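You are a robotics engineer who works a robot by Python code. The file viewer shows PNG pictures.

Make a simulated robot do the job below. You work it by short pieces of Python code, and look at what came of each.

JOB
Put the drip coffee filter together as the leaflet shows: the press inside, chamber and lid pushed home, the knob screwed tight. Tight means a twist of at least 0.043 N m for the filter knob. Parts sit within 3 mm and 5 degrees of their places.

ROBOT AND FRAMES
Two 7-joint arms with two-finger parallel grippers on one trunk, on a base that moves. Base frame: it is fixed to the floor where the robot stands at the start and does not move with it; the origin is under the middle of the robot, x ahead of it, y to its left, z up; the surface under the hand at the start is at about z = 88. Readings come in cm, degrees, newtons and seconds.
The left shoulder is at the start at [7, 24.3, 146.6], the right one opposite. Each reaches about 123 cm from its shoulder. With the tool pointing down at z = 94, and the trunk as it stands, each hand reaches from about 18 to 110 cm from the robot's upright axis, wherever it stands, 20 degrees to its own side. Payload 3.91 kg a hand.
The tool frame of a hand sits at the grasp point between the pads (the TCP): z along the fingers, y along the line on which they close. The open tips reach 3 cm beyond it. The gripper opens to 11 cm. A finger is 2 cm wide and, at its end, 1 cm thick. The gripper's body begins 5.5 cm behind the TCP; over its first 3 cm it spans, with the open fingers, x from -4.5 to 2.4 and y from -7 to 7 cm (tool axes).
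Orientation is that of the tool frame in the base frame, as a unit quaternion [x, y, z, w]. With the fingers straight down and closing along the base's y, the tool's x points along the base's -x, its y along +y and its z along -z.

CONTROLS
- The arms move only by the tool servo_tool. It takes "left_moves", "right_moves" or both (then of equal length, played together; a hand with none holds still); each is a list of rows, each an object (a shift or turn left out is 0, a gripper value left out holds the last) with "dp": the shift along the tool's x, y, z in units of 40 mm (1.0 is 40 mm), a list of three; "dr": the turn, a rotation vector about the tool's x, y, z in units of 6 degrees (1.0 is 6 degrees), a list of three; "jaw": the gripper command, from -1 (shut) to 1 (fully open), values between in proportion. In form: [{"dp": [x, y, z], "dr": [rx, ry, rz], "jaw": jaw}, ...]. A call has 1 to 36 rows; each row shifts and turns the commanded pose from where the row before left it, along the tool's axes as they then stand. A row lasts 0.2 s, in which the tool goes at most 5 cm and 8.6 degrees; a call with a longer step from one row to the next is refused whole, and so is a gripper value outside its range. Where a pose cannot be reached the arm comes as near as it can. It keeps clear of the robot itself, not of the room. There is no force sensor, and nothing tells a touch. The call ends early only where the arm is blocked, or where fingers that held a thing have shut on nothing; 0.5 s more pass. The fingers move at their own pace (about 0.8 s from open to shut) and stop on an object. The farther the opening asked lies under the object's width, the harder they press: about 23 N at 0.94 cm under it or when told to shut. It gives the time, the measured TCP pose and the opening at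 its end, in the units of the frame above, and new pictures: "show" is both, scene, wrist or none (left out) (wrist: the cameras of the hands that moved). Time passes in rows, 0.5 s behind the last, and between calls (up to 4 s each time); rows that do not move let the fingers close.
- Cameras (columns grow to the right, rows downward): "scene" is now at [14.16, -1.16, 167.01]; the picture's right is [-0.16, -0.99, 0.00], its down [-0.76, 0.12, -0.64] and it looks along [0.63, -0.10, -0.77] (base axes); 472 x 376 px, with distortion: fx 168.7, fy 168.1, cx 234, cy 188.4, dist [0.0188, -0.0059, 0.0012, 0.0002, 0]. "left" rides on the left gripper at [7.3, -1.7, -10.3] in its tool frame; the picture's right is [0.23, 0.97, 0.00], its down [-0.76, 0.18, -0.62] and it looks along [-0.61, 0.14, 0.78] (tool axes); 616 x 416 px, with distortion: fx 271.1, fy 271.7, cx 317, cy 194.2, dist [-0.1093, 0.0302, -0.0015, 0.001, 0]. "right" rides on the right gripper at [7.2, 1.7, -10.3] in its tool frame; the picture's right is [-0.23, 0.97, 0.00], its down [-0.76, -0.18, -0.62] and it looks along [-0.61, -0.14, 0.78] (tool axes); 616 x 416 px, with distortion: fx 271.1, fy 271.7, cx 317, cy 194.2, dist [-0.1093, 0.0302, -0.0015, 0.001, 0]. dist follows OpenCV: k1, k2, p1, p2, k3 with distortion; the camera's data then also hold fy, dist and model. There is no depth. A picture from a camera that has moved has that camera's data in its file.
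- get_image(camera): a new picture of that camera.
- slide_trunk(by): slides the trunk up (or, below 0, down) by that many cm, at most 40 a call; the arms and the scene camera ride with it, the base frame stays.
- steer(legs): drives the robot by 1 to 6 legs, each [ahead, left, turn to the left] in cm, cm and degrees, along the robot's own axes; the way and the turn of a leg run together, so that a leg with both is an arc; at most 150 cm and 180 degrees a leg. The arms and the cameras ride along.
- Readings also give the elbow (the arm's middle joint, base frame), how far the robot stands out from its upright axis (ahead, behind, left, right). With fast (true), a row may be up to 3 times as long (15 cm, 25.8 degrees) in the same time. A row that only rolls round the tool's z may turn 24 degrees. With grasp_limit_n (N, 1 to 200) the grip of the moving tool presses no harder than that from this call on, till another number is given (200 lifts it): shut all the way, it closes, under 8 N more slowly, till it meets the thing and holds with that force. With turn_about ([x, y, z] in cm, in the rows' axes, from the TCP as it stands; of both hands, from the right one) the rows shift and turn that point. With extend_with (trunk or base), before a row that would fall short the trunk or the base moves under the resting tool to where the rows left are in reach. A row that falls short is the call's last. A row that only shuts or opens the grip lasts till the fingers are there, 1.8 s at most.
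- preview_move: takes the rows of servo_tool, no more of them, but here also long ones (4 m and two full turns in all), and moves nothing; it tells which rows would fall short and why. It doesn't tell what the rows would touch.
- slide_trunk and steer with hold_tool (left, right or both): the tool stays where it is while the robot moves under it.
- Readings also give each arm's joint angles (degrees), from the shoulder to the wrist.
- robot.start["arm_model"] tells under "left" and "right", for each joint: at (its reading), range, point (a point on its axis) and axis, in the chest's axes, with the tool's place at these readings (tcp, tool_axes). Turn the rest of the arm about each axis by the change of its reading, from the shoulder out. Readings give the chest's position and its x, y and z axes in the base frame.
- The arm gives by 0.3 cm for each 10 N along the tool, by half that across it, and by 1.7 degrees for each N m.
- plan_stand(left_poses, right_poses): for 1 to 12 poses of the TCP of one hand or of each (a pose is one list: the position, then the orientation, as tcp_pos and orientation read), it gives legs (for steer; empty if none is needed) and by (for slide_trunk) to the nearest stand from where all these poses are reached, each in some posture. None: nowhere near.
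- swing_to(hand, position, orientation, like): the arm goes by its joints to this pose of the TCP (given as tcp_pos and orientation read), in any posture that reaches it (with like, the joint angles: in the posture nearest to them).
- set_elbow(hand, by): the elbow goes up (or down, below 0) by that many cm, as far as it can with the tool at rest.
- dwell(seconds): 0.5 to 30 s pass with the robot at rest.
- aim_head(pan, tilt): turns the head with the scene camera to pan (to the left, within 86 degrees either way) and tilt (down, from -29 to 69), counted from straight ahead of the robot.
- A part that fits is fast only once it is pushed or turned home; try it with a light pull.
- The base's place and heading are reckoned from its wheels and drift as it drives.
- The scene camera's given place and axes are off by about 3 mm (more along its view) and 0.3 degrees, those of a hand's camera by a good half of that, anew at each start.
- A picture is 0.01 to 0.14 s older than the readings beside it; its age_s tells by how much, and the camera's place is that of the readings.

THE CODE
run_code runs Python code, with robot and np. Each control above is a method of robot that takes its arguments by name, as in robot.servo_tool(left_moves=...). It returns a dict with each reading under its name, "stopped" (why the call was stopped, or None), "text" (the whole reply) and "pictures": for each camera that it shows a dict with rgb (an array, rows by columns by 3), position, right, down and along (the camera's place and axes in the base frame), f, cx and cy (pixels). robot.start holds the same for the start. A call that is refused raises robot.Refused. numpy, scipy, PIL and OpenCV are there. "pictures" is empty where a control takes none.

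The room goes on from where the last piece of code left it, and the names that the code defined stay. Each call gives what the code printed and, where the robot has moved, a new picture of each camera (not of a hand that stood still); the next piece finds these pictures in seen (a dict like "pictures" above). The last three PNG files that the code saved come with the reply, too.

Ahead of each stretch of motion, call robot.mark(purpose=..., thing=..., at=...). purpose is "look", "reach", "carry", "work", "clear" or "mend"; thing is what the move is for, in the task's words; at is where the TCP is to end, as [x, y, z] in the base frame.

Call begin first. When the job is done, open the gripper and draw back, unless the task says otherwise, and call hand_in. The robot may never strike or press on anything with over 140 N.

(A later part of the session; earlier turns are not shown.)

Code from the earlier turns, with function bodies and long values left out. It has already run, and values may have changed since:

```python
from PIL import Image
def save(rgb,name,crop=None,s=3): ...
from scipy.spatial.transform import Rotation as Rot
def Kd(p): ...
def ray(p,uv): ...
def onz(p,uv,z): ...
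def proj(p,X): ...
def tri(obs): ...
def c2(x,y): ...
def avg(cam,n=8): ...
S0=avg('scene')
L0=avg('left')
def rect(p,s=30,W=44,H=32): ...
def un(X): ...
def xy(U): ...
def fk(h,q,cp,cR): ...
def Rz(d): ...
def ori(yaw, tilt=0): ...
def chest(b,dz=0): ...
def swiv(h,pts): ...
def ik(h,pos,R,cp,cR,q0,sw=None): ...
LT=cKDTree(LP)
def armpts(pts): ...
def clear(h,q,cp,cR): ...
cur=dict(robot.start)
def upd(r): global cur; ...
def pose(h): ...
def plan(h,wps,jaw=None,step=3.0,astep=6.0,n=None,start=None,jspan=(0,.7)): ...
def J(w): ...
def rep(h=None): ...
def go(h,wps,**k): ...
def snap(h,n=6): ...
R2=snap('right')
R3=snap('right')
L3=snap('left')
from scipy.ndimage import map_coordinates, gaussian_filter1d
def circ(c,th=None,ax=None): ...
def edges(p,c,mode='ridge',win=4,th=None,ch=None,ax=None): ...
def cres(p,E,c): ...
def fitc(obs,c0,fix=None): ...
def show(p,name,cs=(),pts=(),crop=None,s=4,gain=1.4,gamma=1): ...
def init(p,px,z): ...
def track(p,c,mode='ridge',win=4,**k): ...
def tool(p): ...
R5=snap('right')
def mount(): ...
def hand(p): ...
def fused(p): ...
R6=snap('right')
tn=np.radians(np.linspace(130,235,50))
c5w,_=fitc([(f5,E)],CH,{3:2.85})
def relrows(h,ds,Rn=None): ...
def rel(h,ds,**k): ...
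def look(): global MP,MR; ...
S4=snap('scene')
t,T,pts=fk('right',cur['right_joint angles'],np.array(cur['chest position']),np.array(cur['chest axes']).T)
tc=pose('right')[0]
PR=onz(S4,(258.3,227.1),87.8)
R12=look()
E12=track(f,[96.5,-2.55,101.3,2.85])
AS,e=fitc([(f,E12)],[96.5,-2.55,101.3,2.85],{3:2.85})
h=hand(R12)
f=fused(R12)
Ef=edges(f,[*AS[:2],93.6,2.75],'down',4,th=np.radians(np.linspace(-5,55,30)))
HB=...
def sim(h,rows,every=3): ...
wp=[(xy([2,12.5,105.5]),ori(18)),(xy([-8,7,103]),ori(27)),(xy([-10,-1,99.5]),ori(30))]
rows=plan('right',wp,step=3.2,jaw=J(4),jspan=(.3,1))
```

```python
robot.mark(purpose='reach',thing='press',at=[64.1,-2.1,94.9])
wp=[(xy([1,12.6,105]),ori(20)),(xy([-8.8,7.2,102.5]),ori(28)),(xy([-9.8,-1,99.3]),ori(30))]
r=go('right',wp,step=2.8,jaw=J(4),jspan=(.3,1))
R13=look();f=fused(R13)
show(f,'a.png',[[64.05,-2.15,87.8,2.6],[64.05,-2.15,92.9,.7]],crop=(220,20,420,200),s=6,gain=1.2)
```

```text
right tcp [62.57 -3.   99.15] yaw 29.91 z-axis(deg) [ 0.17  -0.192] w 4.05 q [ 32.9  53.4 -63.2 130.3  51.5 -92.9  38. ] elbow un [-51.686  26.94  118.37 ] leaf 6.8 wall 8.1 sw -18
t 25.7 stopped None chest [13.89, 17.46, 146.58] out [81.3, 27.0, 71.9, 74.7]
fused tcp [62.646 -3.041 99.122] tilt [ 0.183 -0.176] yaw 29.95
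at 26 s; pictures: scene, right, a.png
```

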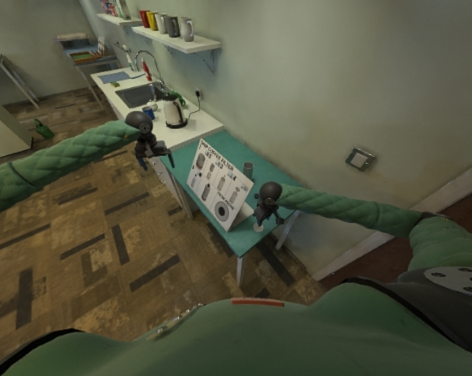

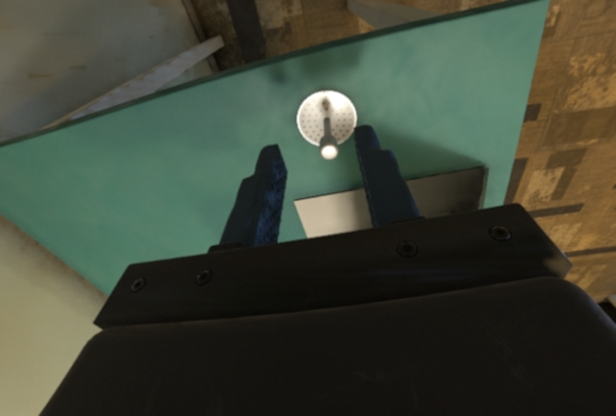

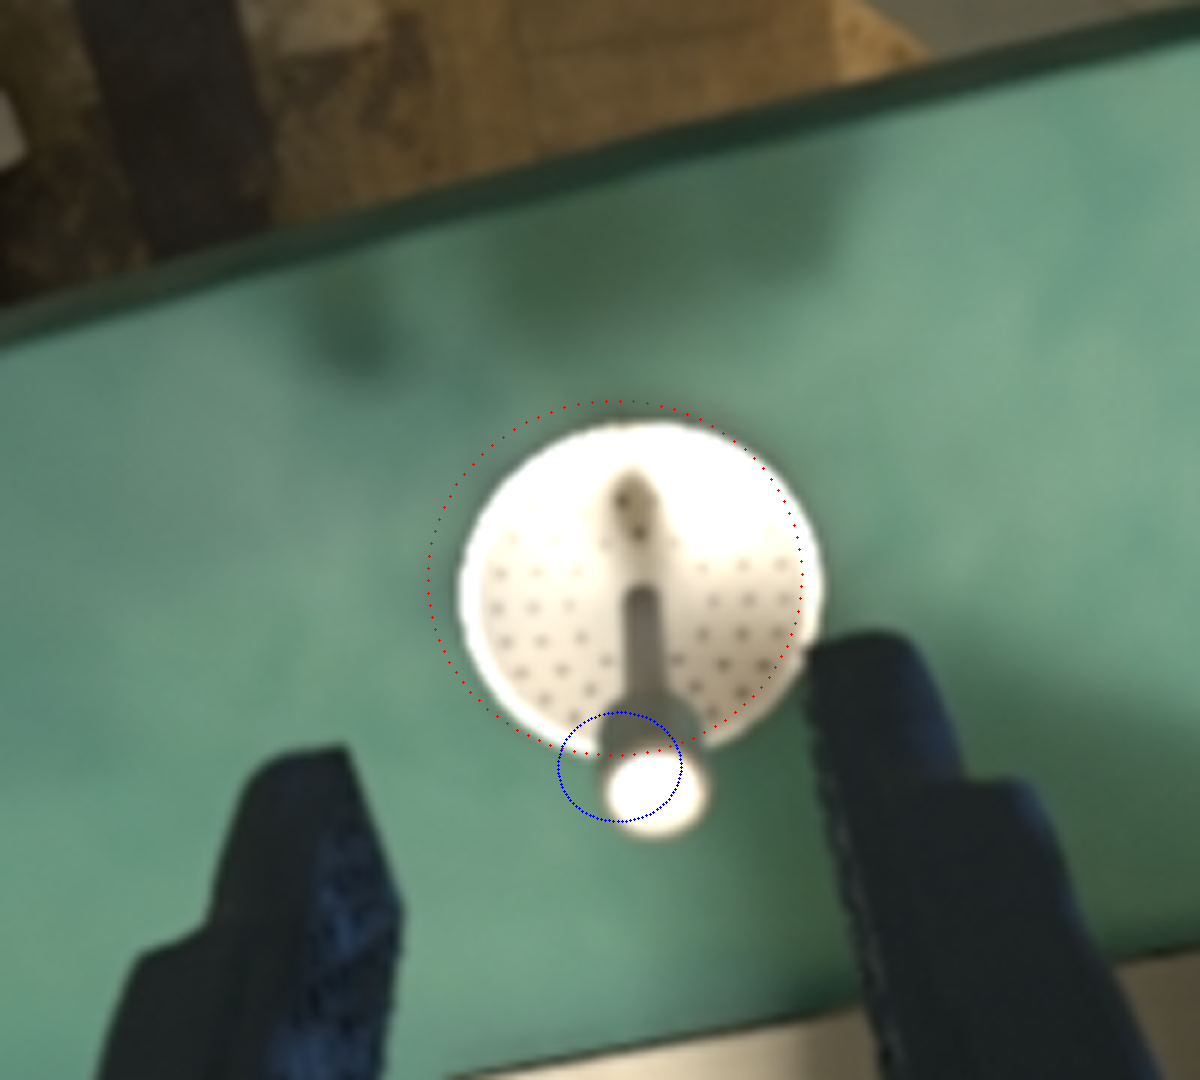

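```python
thd=np.radians(np.linspace(85,360,80))
Ed=track(f,init(f,[(296,119),(328,90),(357,118),(312,143)],87.75),'down',th=thd)
PD,e=fitc([(f,Ed)],[64,-2,87.75,2.5],{2:87.75});print(PD,e)
Eh=track(f,[*onz(f,(328.8,151.6),92.9),.6],'down',win=3)
PH,e=fitc([(f,Eh)],[64,-2,92.9,.6],{0:PD[0]});print(PH,e)
show(f,'a.png',[PD,PH,[*PH[:2],PH[2]-1.4,.65]],crop=(285,80,375,170),s=10,gain=1)
```

```text
[64.16  -1.731 87.75   2.523] 0.09166293497850894
[64.16  -1.68  93.079  0.533] 0.10350162385014856
at 26 s; pictures: a.png
```

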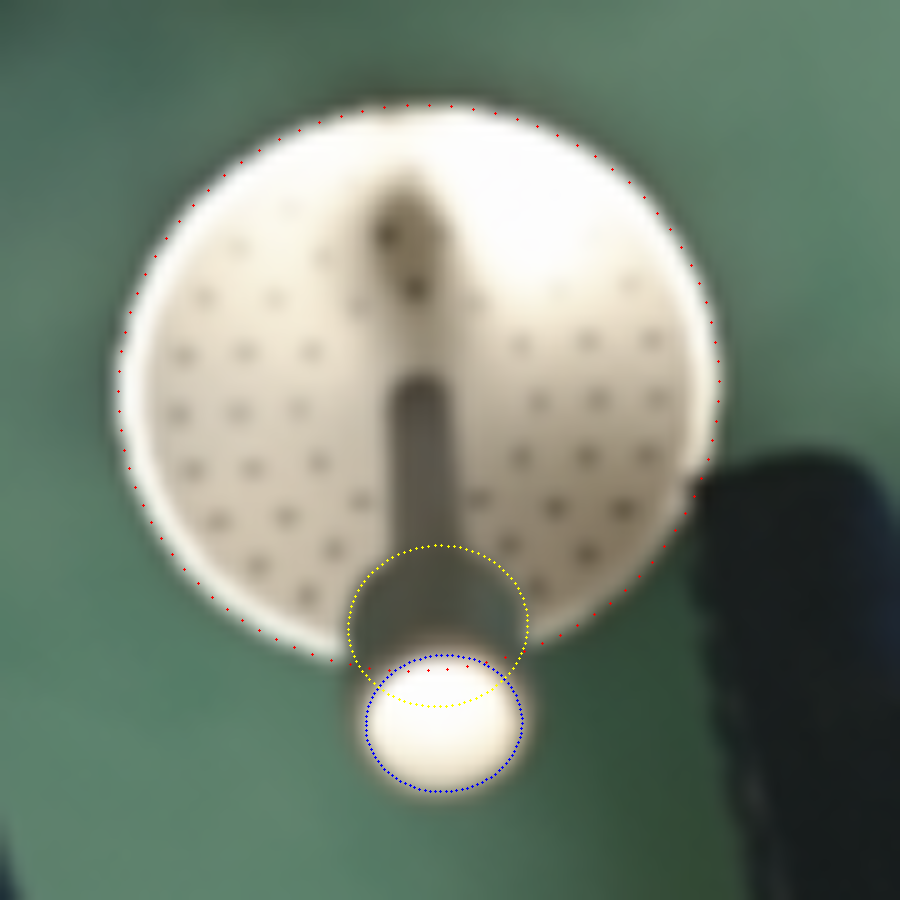

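```python
def st_(p): f=fused(p);return f['tcp'],f['R']
rows=plan('right',[([63.9,-2.0,97.0],ori(30)),([64.16,-1.81,94.7],None)],step=1.3,start=st_(R13),jaw=J(3),jspan=(0,1))
r=upd(robot.servo_tool(right_moves=rows+[{},{'jaw':-1}]));rep('right')
R14=look();f=fused(R14)
show(f,'a.png',[PD,PH],crop=(260,70,390,190),s=8,gain=1.2)
```

```text
right tcp [64.1  -1.64 94.73] yaw 29.91 z-axis(deg) [ 0.059 -0.221] w 1.19 q [ 32.4  50.6 -65.5 125.3  48.8 -90.4  36.8] elbow un [-50.322  25.703 116.57 ] leaf 3.9 wall 9.3 sw -19
t 28.4 stopped None chest [13.89, 17.47, 146.58] out [81.3, 27.0, 71.9, 72.9]
fused tcp [64.148 -1.684 94.75 ] tilt [ 0.026 -0.178] yaw 29.91
at 28 s; pictures: scene, right, a.png
```

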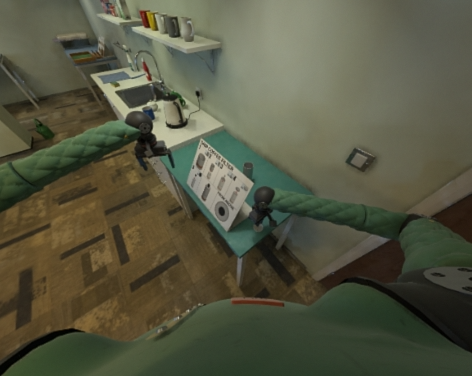

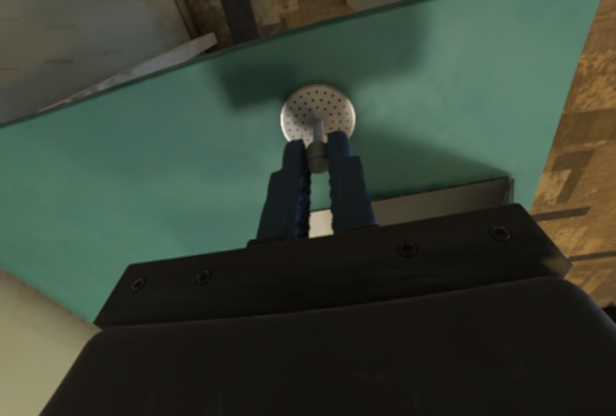

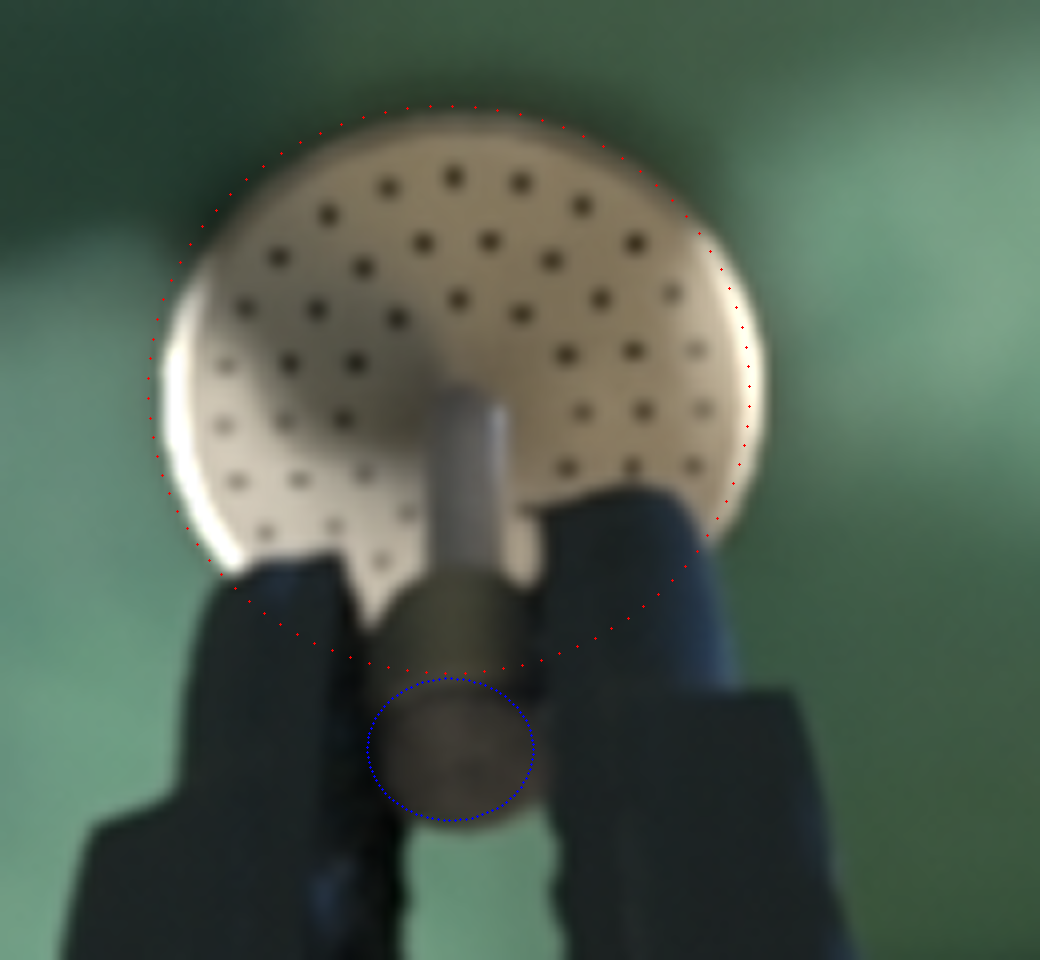

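```python
wp=[(xy([-9.3,0,98]),ori(30)),(xy([-8.8,7.2,103]),ori(28)),(xy([1,12.6,108]),ori(20)),(xy([12,14.6,110.6]),ori(13)),([96.51,-2.55,109.7],ori(10))]
rows=plan('right',wp,step=2.8,start=st_(R14));sim('right',rows,3)
robot.mark(purpose='carry',thing='press',at=[96.5,-2.55,101.0])
r=upd(robot.servo_tool(right_moves=rows));rep('right')
R15=look();f=fused(R15)
show(f,'a.png',[AS,[*f['tcp'][:2],f['tcp'][2]-7,2.52]],crop=(260,50,390,170),s=8,gain=1.4)
```

```text
0 [-8.1 -1.5 95.1] [ 33.  50. -65. 124.  50. -90.  36.] err 0.00 hand-leaf 3.6 arm-leaf 3.1 wall 9.3 sw -19 [-50.   25.7 116.2]
3 [-9.6  0.7 98.8] [ 33.  54. -63. 128.  53. -91.  36.] err 0.00 hand-leaf 5.1 arm-leaf 5.3 wall 7.7 sw -17 [-52.   27.3 118.9]
6 [ -8.3   7.4 103.4] [ 36.  58. -58. 125.  60. -92.  32.] err 0.00 hand-leaf 3.6 arm-leaf 8.8 wall 5.8 sw -15 [-53.4  29.2 122.5]
9 [ -1.4  11.3 107.1] [ 40.  52. -53. 118.  63. -98.  32.] err 0.00 hand-leaf 4.3 arm-leaf 11.4 wall 6.4 sw -21 [-48.1  28.6 121.1]
12 [  6.4  14.  109.7] [  45.   45.  -50.  108.   62. -102.   33.] err 0.00 hand-leaf 6.5 arm-leaf 15.1 wall 7.9 sw -27 [-41.1  27.1 119.7]
15 [ 14.8  14.9 110.5] [  50.   38.  -52.   97.   60. -103.   34.] err 0.00 hand-leaf 7.5 arm-leaf 16.2 wall 9.9 sw -30 [-33.2  25.1 119.8]
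18 [ 19.4  15.2 109.8] [  54.   34.  -55.   90.   60. -101.   34.] err 0.00 hand-leaf 7.7 arm-leaf 16.0 wall 10.9 sw -29 [-29.2  24.1 120.9]
19 [ 19.8  15.2 109.7] [  54.   34.  -55.   90.   60. -101.   34.] err 0.00 hand-leaf 7.7 arm-leaf 15.9 wall 11.0 sw -29 [-28.9  24.  121. ]
right tcp [ 96.57  -2.49 109.66] yaw 10.44 z-axis(deg) [0.228 0.021] w 1.19 q [  54.9   35.6  -57.    92.3   61.6 -100.    35.4] elbow un [-29.487  24.921 122.01 ] leaf 16.1 wall 9.8 sw -27
t 32.9 stopped None chest [14.11, 17.48, 146.67] out [89.9, 27.0, 72.1, 63.1]
fused tcp [ 96.513  -2.508 109.639] tilt [0.166 0.032] yaw 10.44
at 33 s; pictures: scene, right, a.png
```

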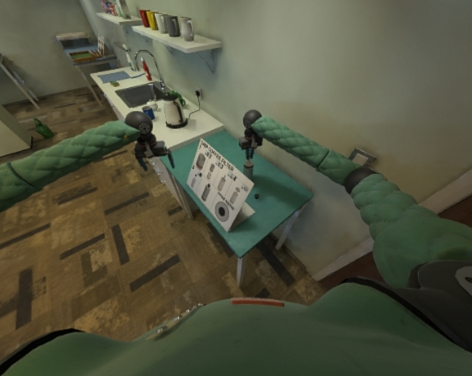

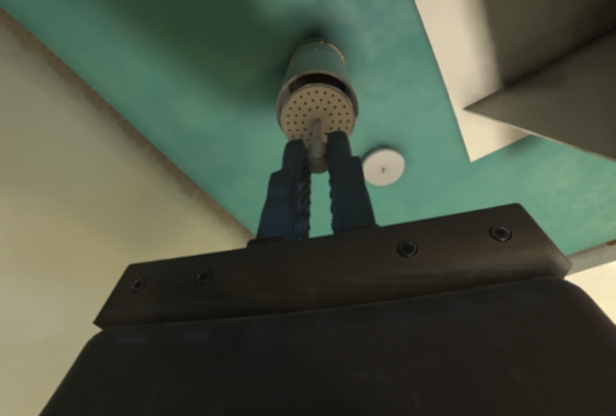

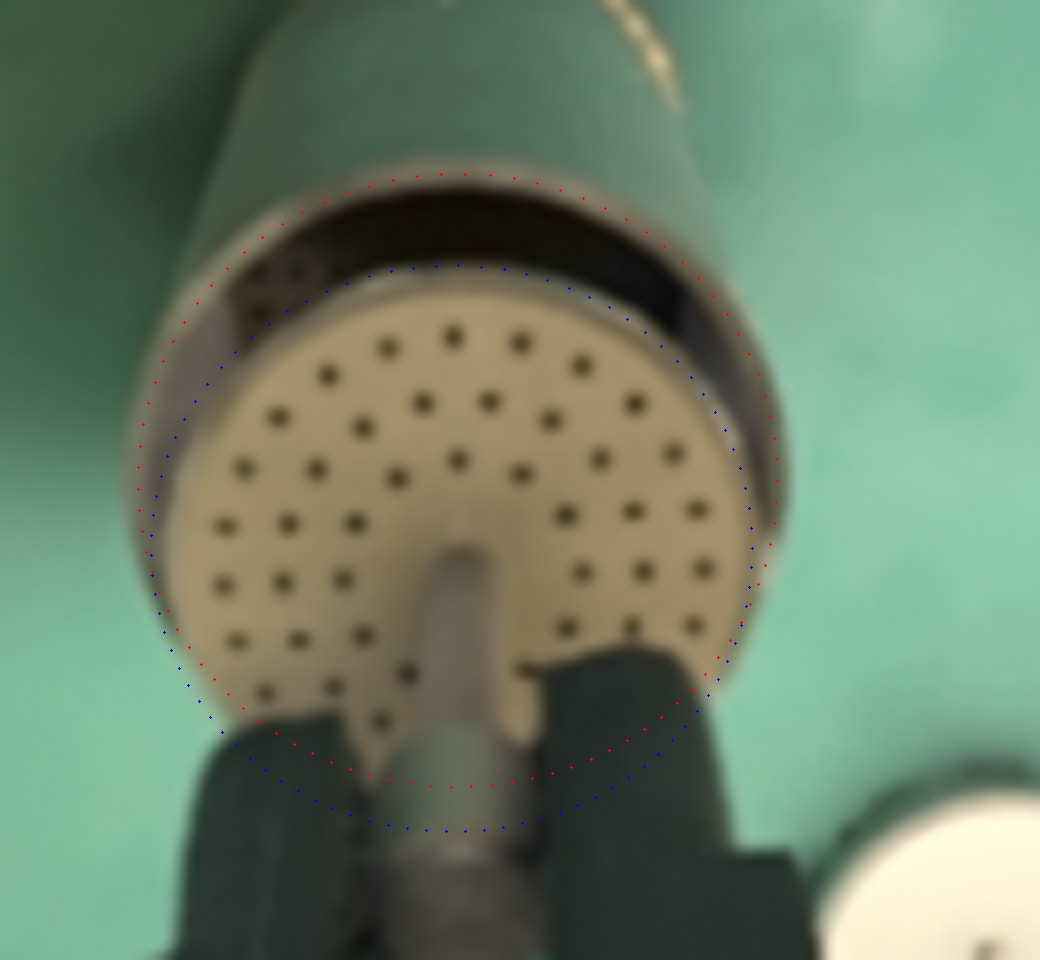

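```python
f12=fused(R12);f5=fused(R5)
a=np.array([(370,492),(393,505),(420,512),(447,513),(474,510),(500,502),(524,487),(346,477),(329,457),(313,432),(543,468)],float)
a=np.array([230,20])+(a+.5)/5-.5
b=np.array([(542,545),(574,553),(610,555),(645,550),(678,540),(512,531)],float);b=np.array([200,50])+(b+.5)/5-.5
for dz in(6.6,7.0,7.4,7.8,8.2):
    print(dz,np.linalg.norm(onz(f12,a,AS[2]-dz)[:,:2]-AS[:2],axis=1),np.linalg.norm(onz(f5,b,c5w[2]-dz)[:,:2]-c5w[:2],axis=1))
```

```text
6.6 [2.195 2.231 2.238 2.236 2.257 2.282 2.275 2.238 2.227 2.253 2.255] [2.188 2.196 2.205 2.21  2.234 2.176]
7.0 [2.349 2.398 2.412 2.411 2.429 2.445 2.423 2.374 2.343 2.343 2.384] [2.417 2.437 2.449 2.449 2.46  2.387]
7.4 [2.505 2.566 2.587 2.587 2.602 2.609 2.573 2.514 2.464 2.439 2.517] [2.649 2.678 2.693 2.688 2.689 2.602]
7.8 [2.663 2.734 2.761 2.763 2.774 2.775 2.726 2.657 2.589 2.541 2.654] [2.882 2.919 2.937 2.929 2.92  2.821]
8.2 [2.822 2.903 2.936 2.939 2.947 2.941 2.881 2.803 2.718 2.647 2.794] [3.116 3.161 3.181 3.169 3.152 3.042]
at 33 s; pictures: none, as the robot has not moved
```

```python
robot.mark(purpose='carry',thing='press',at=[96.5,-2.55,101.65])
r=rel('right',[[-.01,-.03,-.6],[0,-.02,-1.0],[0,0,-1.4],[0,0,-1.6],[0,0,-1.5],[0,0,-1.1],[0,0,-.6],[0,0,-.3]])
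R16=look();f=fused(R16)
show(f,'a.png',[AS],crop=(240,50,400,230),s=6,gain=2)
```

```text
right tcp [ 96.47  -2.45 101.57] yaw 10.44 z-axis(deg) [0.114 0.01 ] w 1.19 q [ 51.   34.5 -58.5  88.4  58.  -94.4  33.2] elbow un [-30.655  23.862 119.09 ] leaf 11.4 wall 11.3 sw -26
t 34.7 stopped None chest [14.09, 17.48, 146.67] out [89.6, 27.0, 72.1, 62.2]
fused tcp [ 96.527  -2.49  101.587] tilt [0.15  0.021] yaw 10.38
at 35 s; pictures: scene, right, a.png
```

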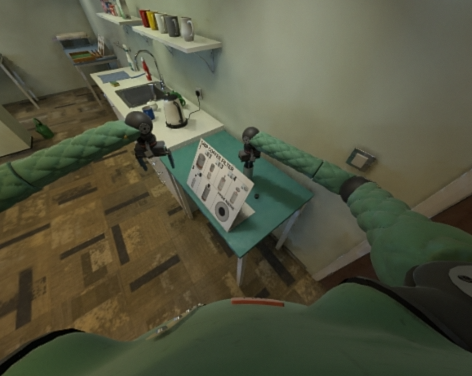

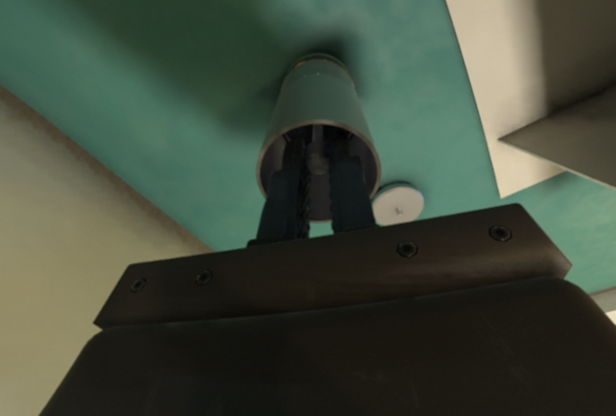

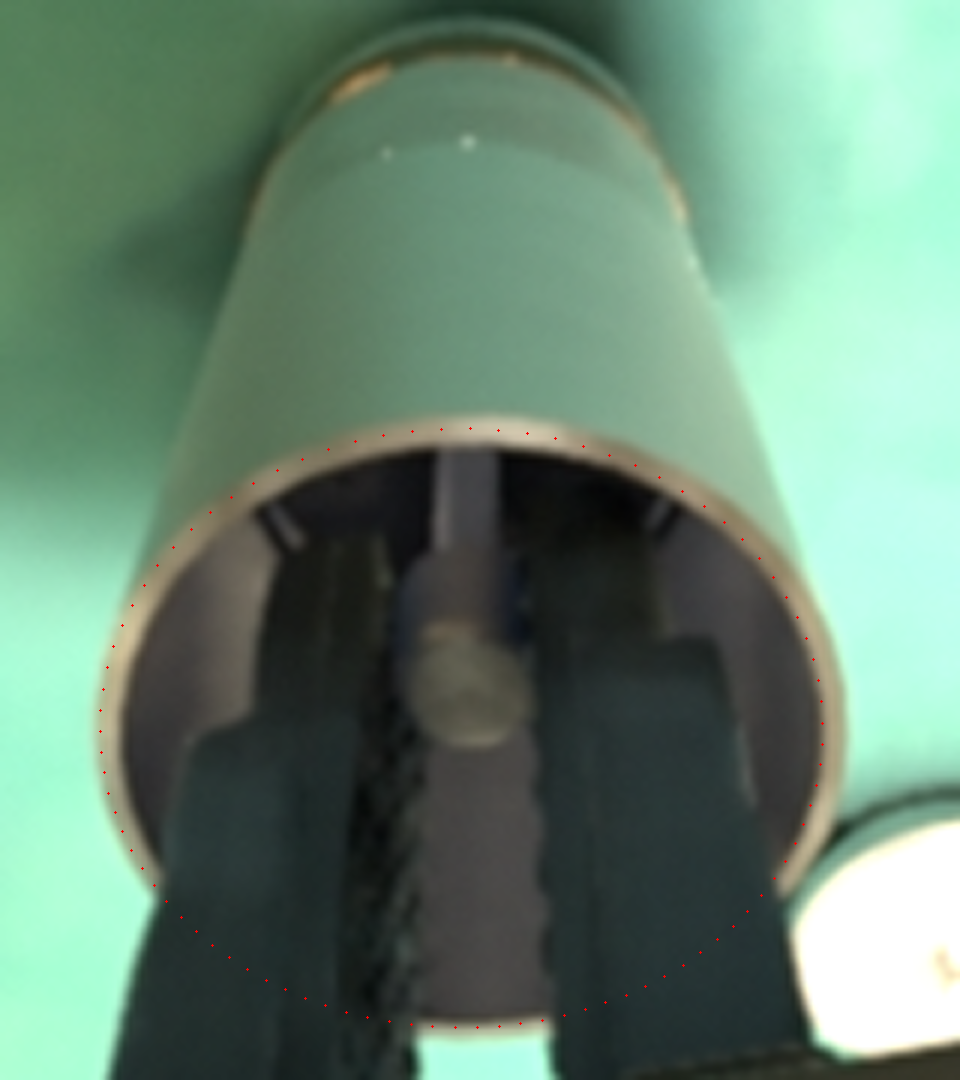

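```python
robot.mark(purpose='clear',thing='press',at=[96.5,-2.5,106.5])
rows=relrows('right',[[0,0,-.12]])+[{'jaw':J(2.1)}]+relrows('right',[[0,0,.7],[0,0,1.4],[0,0,1.7],[0,0,1.2]])
r=upd(robot.servo_tool(right_moves=rows));rep('right')
R17=look();f=fused(R17)
show(f,'a.png',[AS,[*AS[:2],99.85,.6],[*AS[:2],94.55,2.52]],crop=(250,40,420,210),s=6,gain=2)
f15=fused(R15);f16=fused(R16);f3=fused(R3)
ob=[]
for p,px,tt in [(f3,(416,198.5),None),(f15,(383.5,167),np.radians(np.linspace(-80,200,70))),(f16,(398,206),np.radians(np.linspace(20,250,70))),(f12,(388,181),np.radians(np.linspace(170,390,60)))]:
    c_=[*onz(p,px,88.8),88.8][:3]+[2.85]
    ob.append((p,track(p,c_,'down',th=tt)))
LD,e=fitc(ob,[109.5,5.8,88.8,2.85]);print(LD,e,[fitc([o],LD,{2:LD[2]})[0] for o in ob])
show(f16,'b.png',[LD,[*LD[:2],87.45,2.7]],[ob[2][1]],crop=(365,175,435,235),s=14,gain=1.3)
```

```text
right tcp [ 96.52  -2.52 106.42] yaw 9.87 z-axis(deg) [0.114 0.01 ] w 2.07 q [ 53.4  35.3 -57.7  91.   60.3 -97.9  35.1] elbow un [-30.044  24.545 120.93 ] leaf 14.0 wall 10.3 sw -27
t 36.4 stopped None chest [14.09, 17.49, 146.62] out [89.8, 27.0, 72.1, 62.8]
fused tcp [ 96.513  -2.494 106.401] tilt [ 0.114 -0.029] yaw 9.87
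[109.299   5.859  89.407   2.913] 0.18703516617884058 [array([109.294,   5.828,  89.407,   2.914]), array([109.314,   5.819,  89.407,   2.898]), array([109.284,   5.884,  89.407,   2.911]), array([109.295,   5.883,  89.407,   2.923])]
at 36 s; pictures: scene, right, a.png, b.png
```

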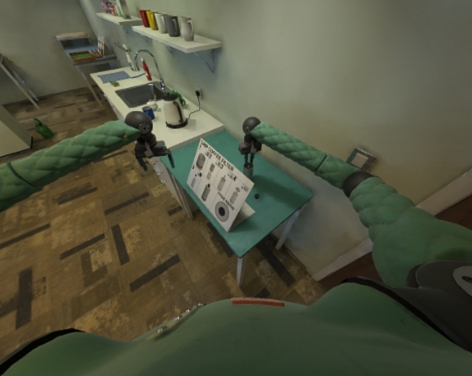

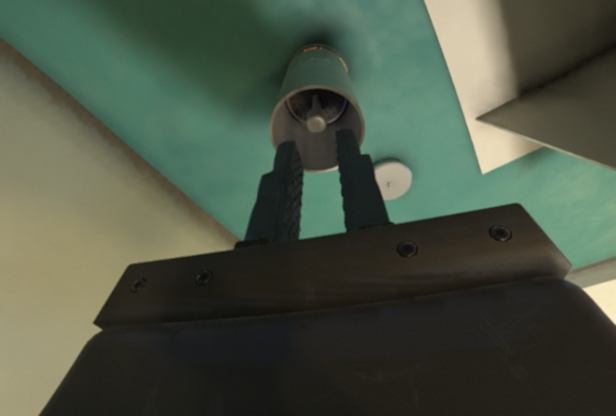

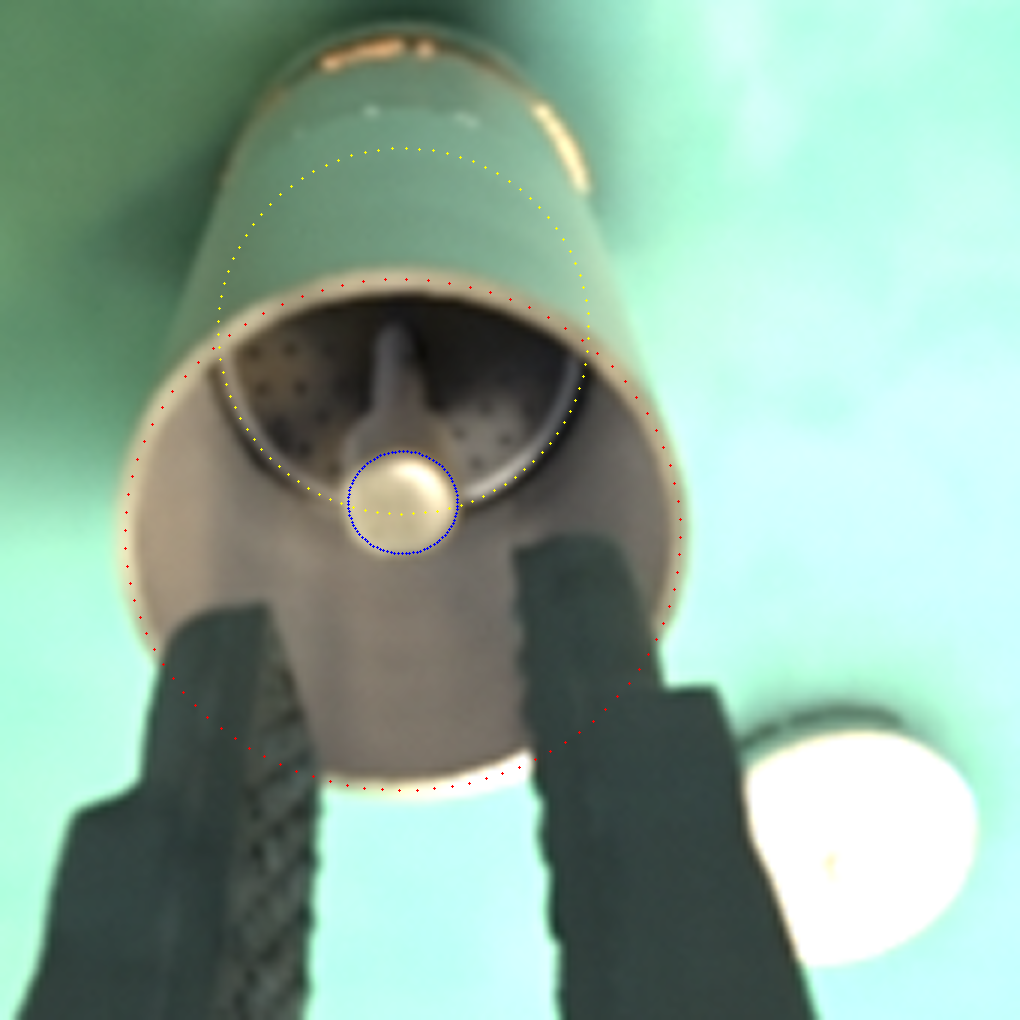

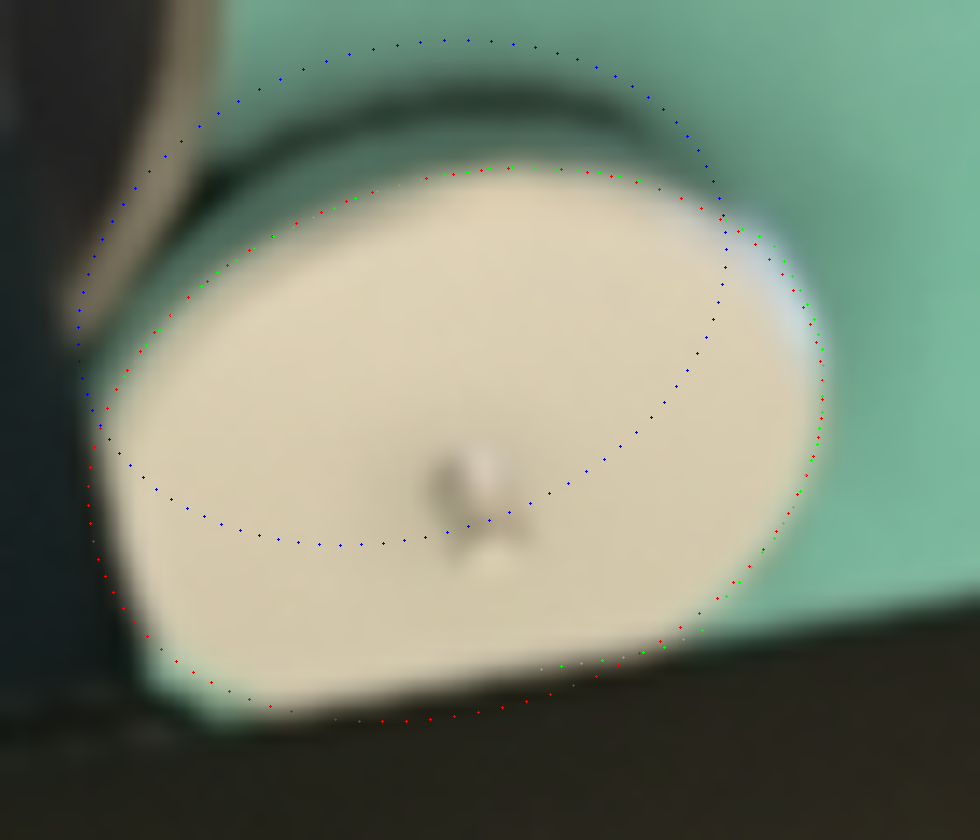

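```python
wp=[([103.5,2.2,105.6],ori(10)),([107.6,5.0,101],None),([108.4,5.6,95.5],None)]
rows=plan('right',wp,step=2.6,start=st_(R17),jaw=J(8),jspan=(.4,1));sim('right',rows,3)
print(robot.preview_move(right_moves=rows+[{'dp':[-.25,0,1]}])['text'])
robot.mark(purpose='reach',thing='lid',at=[109.3,5.8,91.7])
r=upd(robot.servo_tool(right_moves=rows));rep('right')
R18=look();f=fused(R18)
E18=track(f,LD,'down');LD2,e=fitc(ob+[(f,E18)],LD);print(LD2,e,fitc([(f,E18)],LD,{3:2.91}))
show(f,'a.png',[LD2,[*LD2[:2],LD2[2]-.8,2.95]],crop=(265,90,375,200),s=9,gain=1.3)
```

```text
0 [ 20.5  15.2 106.4] [ 54.  34. -59.  87.  60. -97.  34.] err 0.00 hand-leaf 7.7 arm-leaf 13.8 wall 10.9 sw -26 [-28.6  24.1 121.1]
3 [ 26.8  14.8 105.9] [ 59.  28. -62.  77.  61. -95.  31.] err 0.00 hand-leaf 7.2 arm-leaf 13.2 wall 13.3 sw -26 [-22.7  21.7 122.5]
6 [ 32.7  14.3 102.1] [ 61.  21. -65.  65.  60. -90.  28.] err 0.00 hand-leaf 6.8 arm-leaf 10.8 wall 17.1 sw -25 [-17.2  17.9 123. ]
9 [34.2 14.2 96.2] [ 59.  18. -65.  57.  58. -86.  24.] err 0.00 hand-leaf 8.5 arm-leaf 9.2 wall 20.0 sw -27 [-15.5  15.  121. ]
10 [34.2 14.2 95.5] [ 59.  17. -65.  57.  58. -85.  24.] err 0.00 hand-leaf 8.8 arm-leaf 9.2 wall 20.1 sw -26 [-15.4  14.9 121. ]
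every row is in reach
right tcp [108.3    5.64  95.56] yaw 10.33 z-axis(deg) [-0.249  0.208] w 8.04 q [ 57.2  18.4 -61.8  60.4  55.4 -87.3  24.6] elbow un [-16.779  15.104 119.65 ] leaf 8.8 wall 19.8 sw -29
t 39.3 stopped None chest [14.31, 17.68, 146.46] out [101.4, 27.0, 72.2, 48.0]
fused tcp [108.373   5.593  95.6  ] tilt [-0.303  0.237] yaw 10.35
[109.623   5.981  89.034   2.964] 0.280288365736631 (array([109.459,   5.975,  89.389,   2.91 ]), np.float64(0.1298879739144198))
at 39 s; pictures: scene, right, a.png
```

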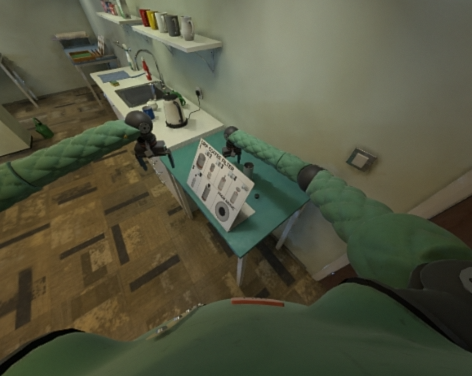

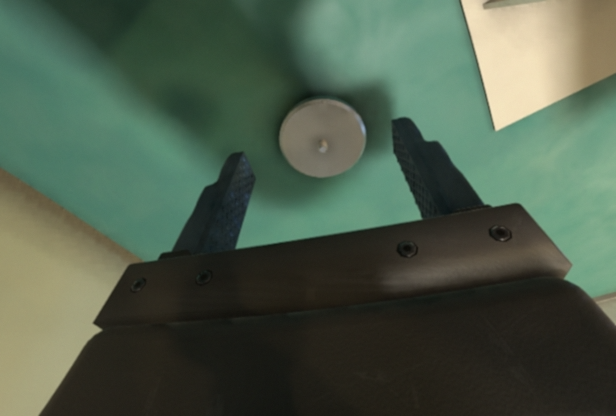

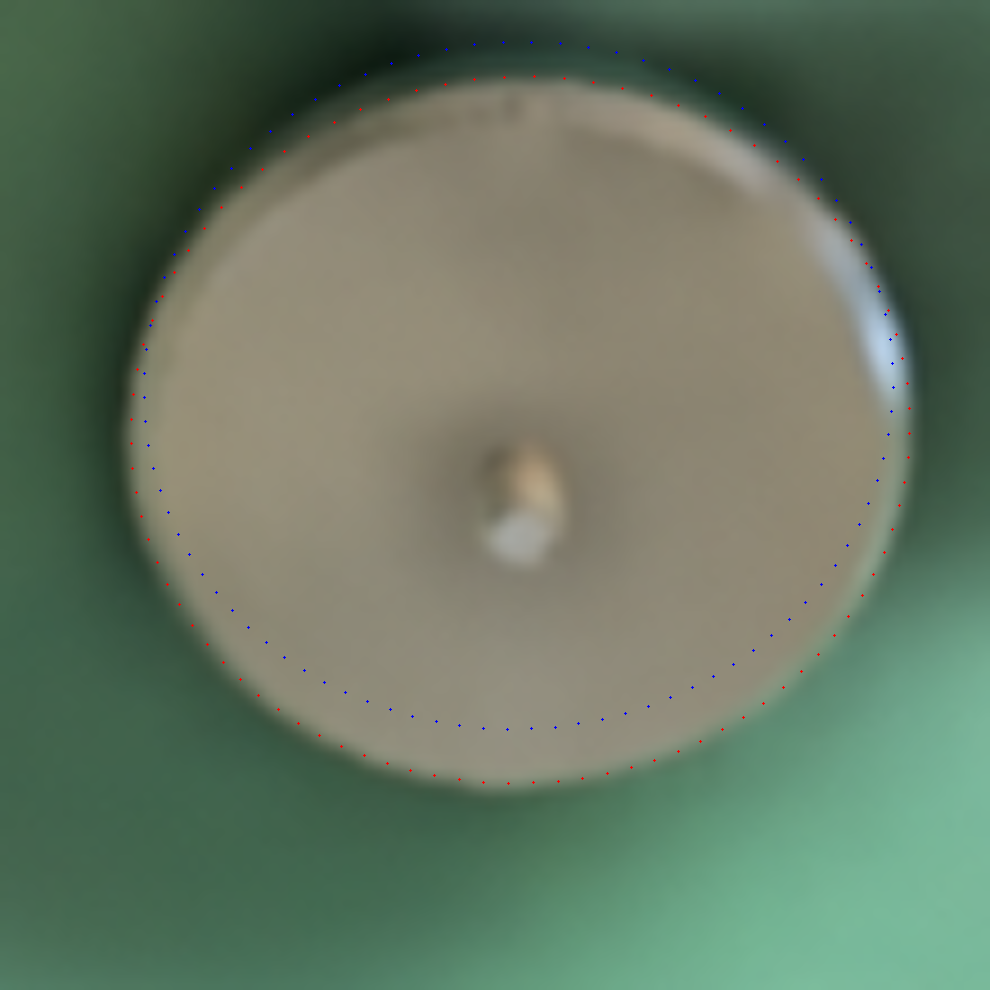

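```python
f18=f
LD3,e=fitc([(f18,E18)],LD,{3:2.95});print(LD3,e)
tt=np.radians(np.linspace(150,260,40))
for nm,p in (('16',f16),('15',f15),('6',fused(R6)),('5',f5),('18',f18)):
    d=LD3[:2]-p['position'][:2];d/=np.linalg.norm(d)
    zs=np.arange(90.0,86.9,-.15);prof=0
    for a in np.radians([-12,-6,0,6,12]):
        dd=np.array([[np.cos(a),-np.sin(a)],[np.sin(a),np.cos(a)]])@d
        uv=proj(p,np.c_[np.tile(LD3[:2]-2.95*dd,(len(zs),1)),zs]);prof=prof+map_coordinates(p['rgbf'][...,1],[uv[:,1],uv[:,0]],order=3)/5
    print(nm,np.round(prof).astype(int))
print(np.round(zs,2))
print('stud',tri([(f18,(265+520/9-.5,90+540/9-.5)),(f16,(365+493/14-.5,175+560/14-.5))]))
show(R6,'a.png',crop=(495,180,570,240),s=14,gain=1.2)
Image.fromarray(np.hstack([rect(L0,s=80)[560:1000,2850:3160],rect(L3,s=80)[1460:1900,1400:1820]])).resize((1460,880),Image.BICUBIC).save('b.png')
```

```text
[109.575   5.976  89.163   2.95 ] 0.12988805363733932
16 [161 161 158 150 140 129 110  90  84  82  71  56  51  62  77  90  98 103 108 111 115]
15 [181 180 175 163 147 134 120 104  89  79  75  73  73  76  82  90  97 103 107 111 114]
6 [ 35  34  34  33  33  32  32  31  33  38  40  36  38  49  74 102 114 123 128 132 136]
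5 [ 32  32  32  31  31  30  30  30  31  35  35  32  36  47  73 100 111 117 122 126 129]
18 [96 96 96 97 93 79 62 53 50 47 42 39 40 42 45 48 52 56 59 62 64]
[90.   89.85 89.7  89.55 89.4  89.25 89.1  88.95 88.8  88.65 88.5  88.35 88.2  88.05 87.9  87.75 87.6  87.45 87.3  87.15 87.  ]
stud (array([109.576,   5.976,  90.288]), [array([ 0.3, -0.4]), array([-0.2,  0.2])])
at 39 s; pictures: a.png, b.png
```

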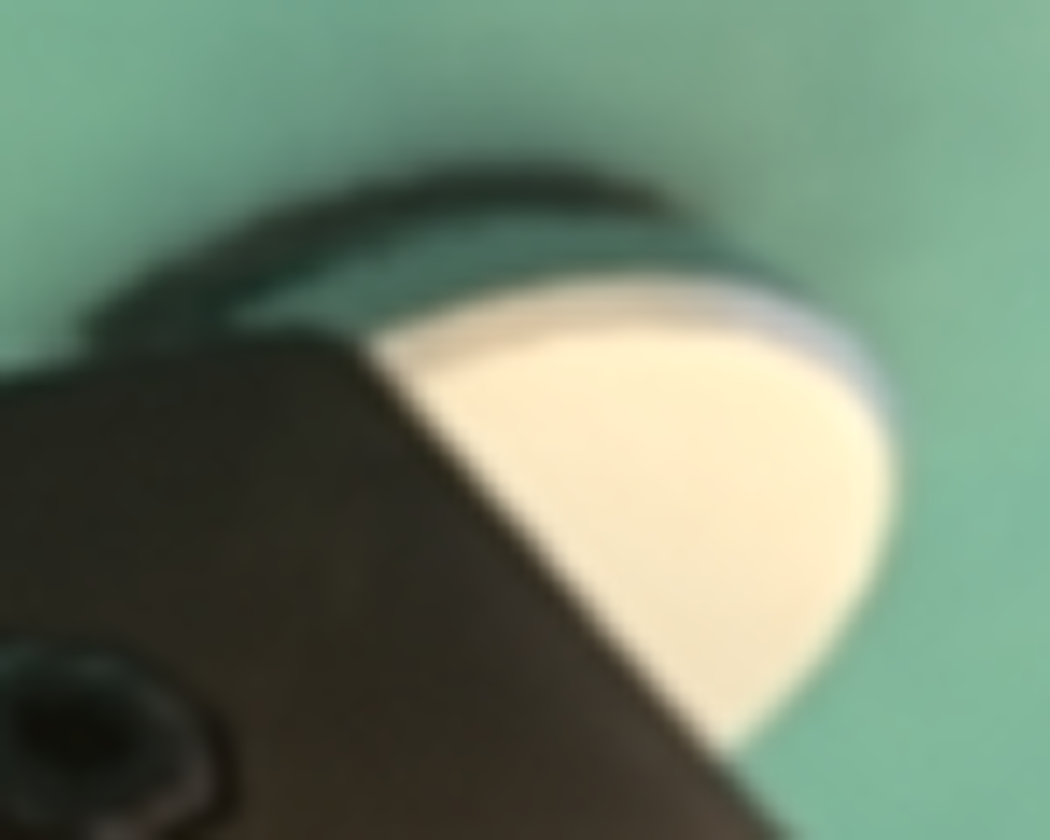

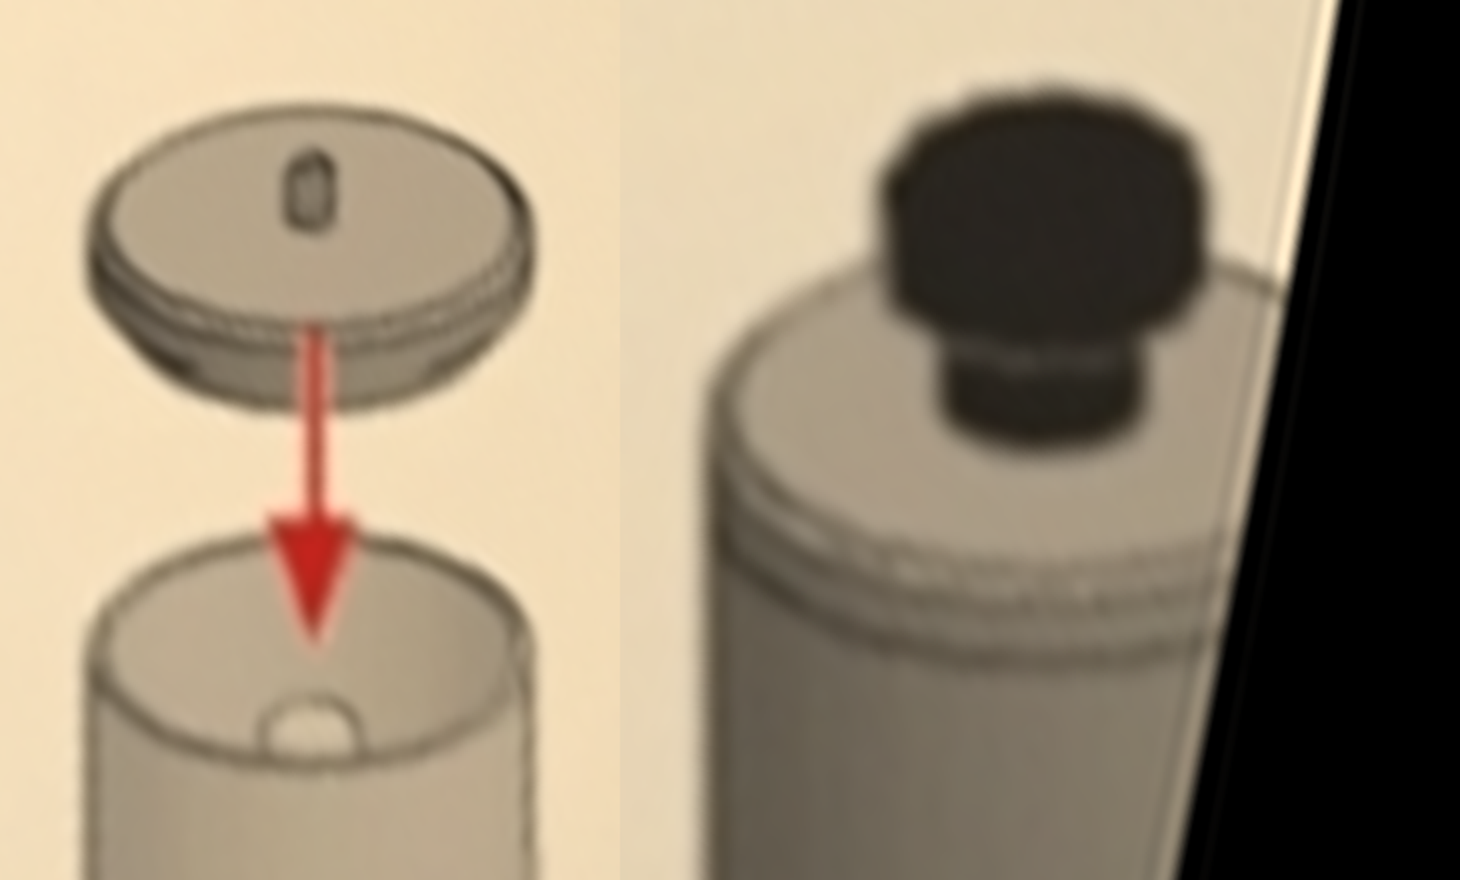

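```python
rows=plan('right',[([109.4,5.85,93.2],ori(10)),([109.55,5.89,91.53],None)],step=1.3,start=st_(R18))
r=upd(robot.servo_tool(right_moves=rows));rep('right')
R19=look();h=hand(R19)
tl=np.radians(np.r_[np.linspace(-60,60,35),np.linspace(110,250,40)])
E19=track(h,[0.05,.08,-2.4,2.95],'down');c19,e=fitc([(h,E19)],[0,0,-2.4,2.95],{3:2.95});print('in hand',c19,e)
show(h,'a.png',[c19,np.array([[x,y,-3] for x in(-1,1) for y in(-3.94,4.1)])],crop=(220,90,430,230),s=6,gain=1.5)
```

```text
right tcp [109.52   5.99  91.55] yaw 9.98 z-axis(deg) [0.218 0.134] w 8.04 q [ 56.4  15.7 -62.1  54.3  53.8 -83.4  22.6] elbow un [-15.842  13.324 118.82 ] leaf 8.3 wall 21.9 sw -30
t 40.6 stopped None chest [14.34, 17.72, 146.45] out [102.4, 27.0, 72.2, 45.4]
fused tcp [109.51    5.996  91.537] tilt [0.238 0.048] yaw 9.89
in hand [ 0.121  0.051 -2.346  2.95 ] 0.2017557724135022
at 41 s; pictures: scene, right, a.png
```

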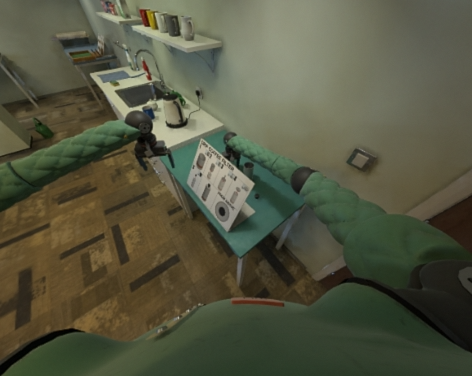

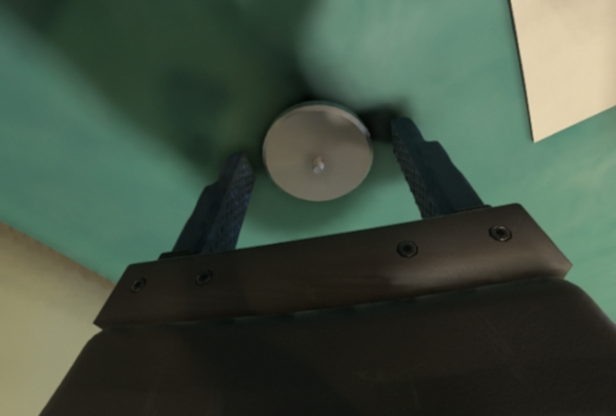

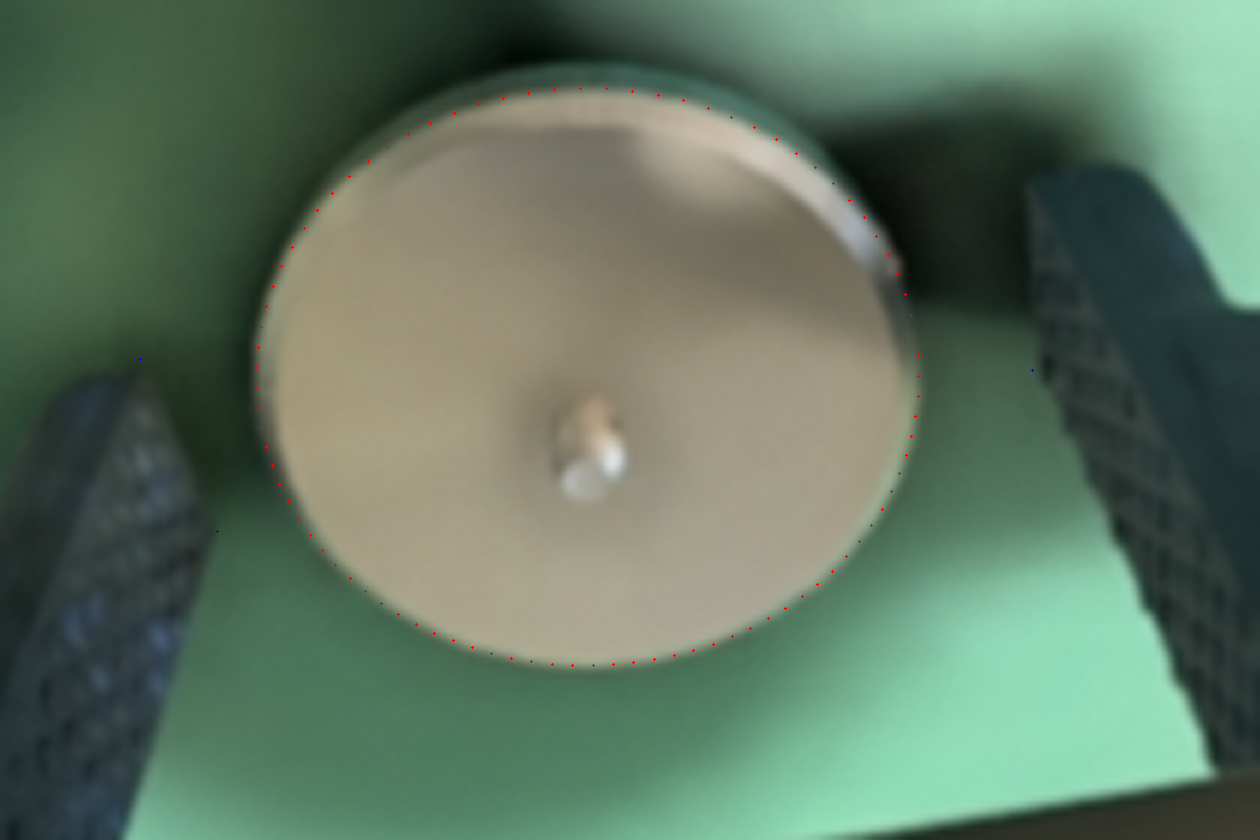

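```python
r=upd(robot.servo_tool(right_moves=[{'jaw':-1}]));rep('right')
R20=look();h=hand(R20)
E20=track(h,c19,'down',th=tl);c20,e=fitc([(h,E20)],c19,{3:2.95});print('in hand',c20,e)
if 5.4<cur['right_grip_width']<6.2 and abs(c20[2]-c19[2])<.25:
    robot.mark(purpose='carry',thing='lid',at=[96.45,-2.55,104.2])
    wp=[([109,5.7,98],ori(10)),([106.3,4.0,105],None),([101.5,.8,107.1],None),([96.46,-2.55,106.5],None)]
    r=upd(robot.servo_tool(right_moves=plan('right',wp,step=2.6,start=st_(R20))));rep('right')
    R21=look();f=fused(R21)
    E21=track(hand(R21),c20,'down',th=tl);c21,e=fitc([(hand(R21),E21)],c19,{3:2.95});print('in hand',c21,e)
    lw,e=fitc([(f,E21)],[96.5,-2.5,104.1,2.95],{3:2.95});print('lid',lw,e)
    Er=edges(f,AS,'ridge',2,th=tn);print('rim',fitc([(f,Er)],AS,{2:101.25,3:2.85}))
    show(f,'a.png',[AS,lw],crop=(240,40,400,220),s=6,gain=1.5)
```

```text
right tcp [109.49   5.99  91.58] yaw 9.98 z-axis(deg) [ 0.134 -0.218] w 5.74 q [ 56.6  15.5 -62.1  53.9  53.7 -83.5  22.5] elbow un [-15.33   12.972 119.1  ] leaf 8.2 wall 22.0 sw -30
t 41.7 stopped None chest [14.27, 17.7, 146.46] out [102.5, 27.0, 72.2, 45.3]
fused tcp [109.546   5.978  91.528] tilt [ 0.115 -0.239] yaw 9.93
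in hand [ 0.102  0.098 -2.414  2.95 ] 0.18071882758945193
right tcp [ 96.31  -2.72 106.45] yaw 9.98 z-axis(deg) [0.208 0.248] w 5.74 q [ 52.9  35.4 -57.1  91.3  60.1 -97.9  35. ] elbow un [-30.782  24.688 120.65 ] leaf 14.1 wall 10.3 sw -27
t 44.6 stopped None chest [14.13, 17.45, 146.66] out [89.6, 27.0, 72.0, 63.0]
fused tcp [ 96.365  -2.692 106.397] tilt [0.243 0.278] yaw 9.94
in hand [ 0.092  0.101 -2.324  2.95 ] 0.14934329319332557
lid [ 96.44   -2.563 104.088   2.95 ] 0.17493251571711854
rim (array([ 96.577,  -2.479, 101.25 ,   2.85 ]), np.float64(0.07290644521101376))
at 45 s; pictures: scene, right, a.png
```

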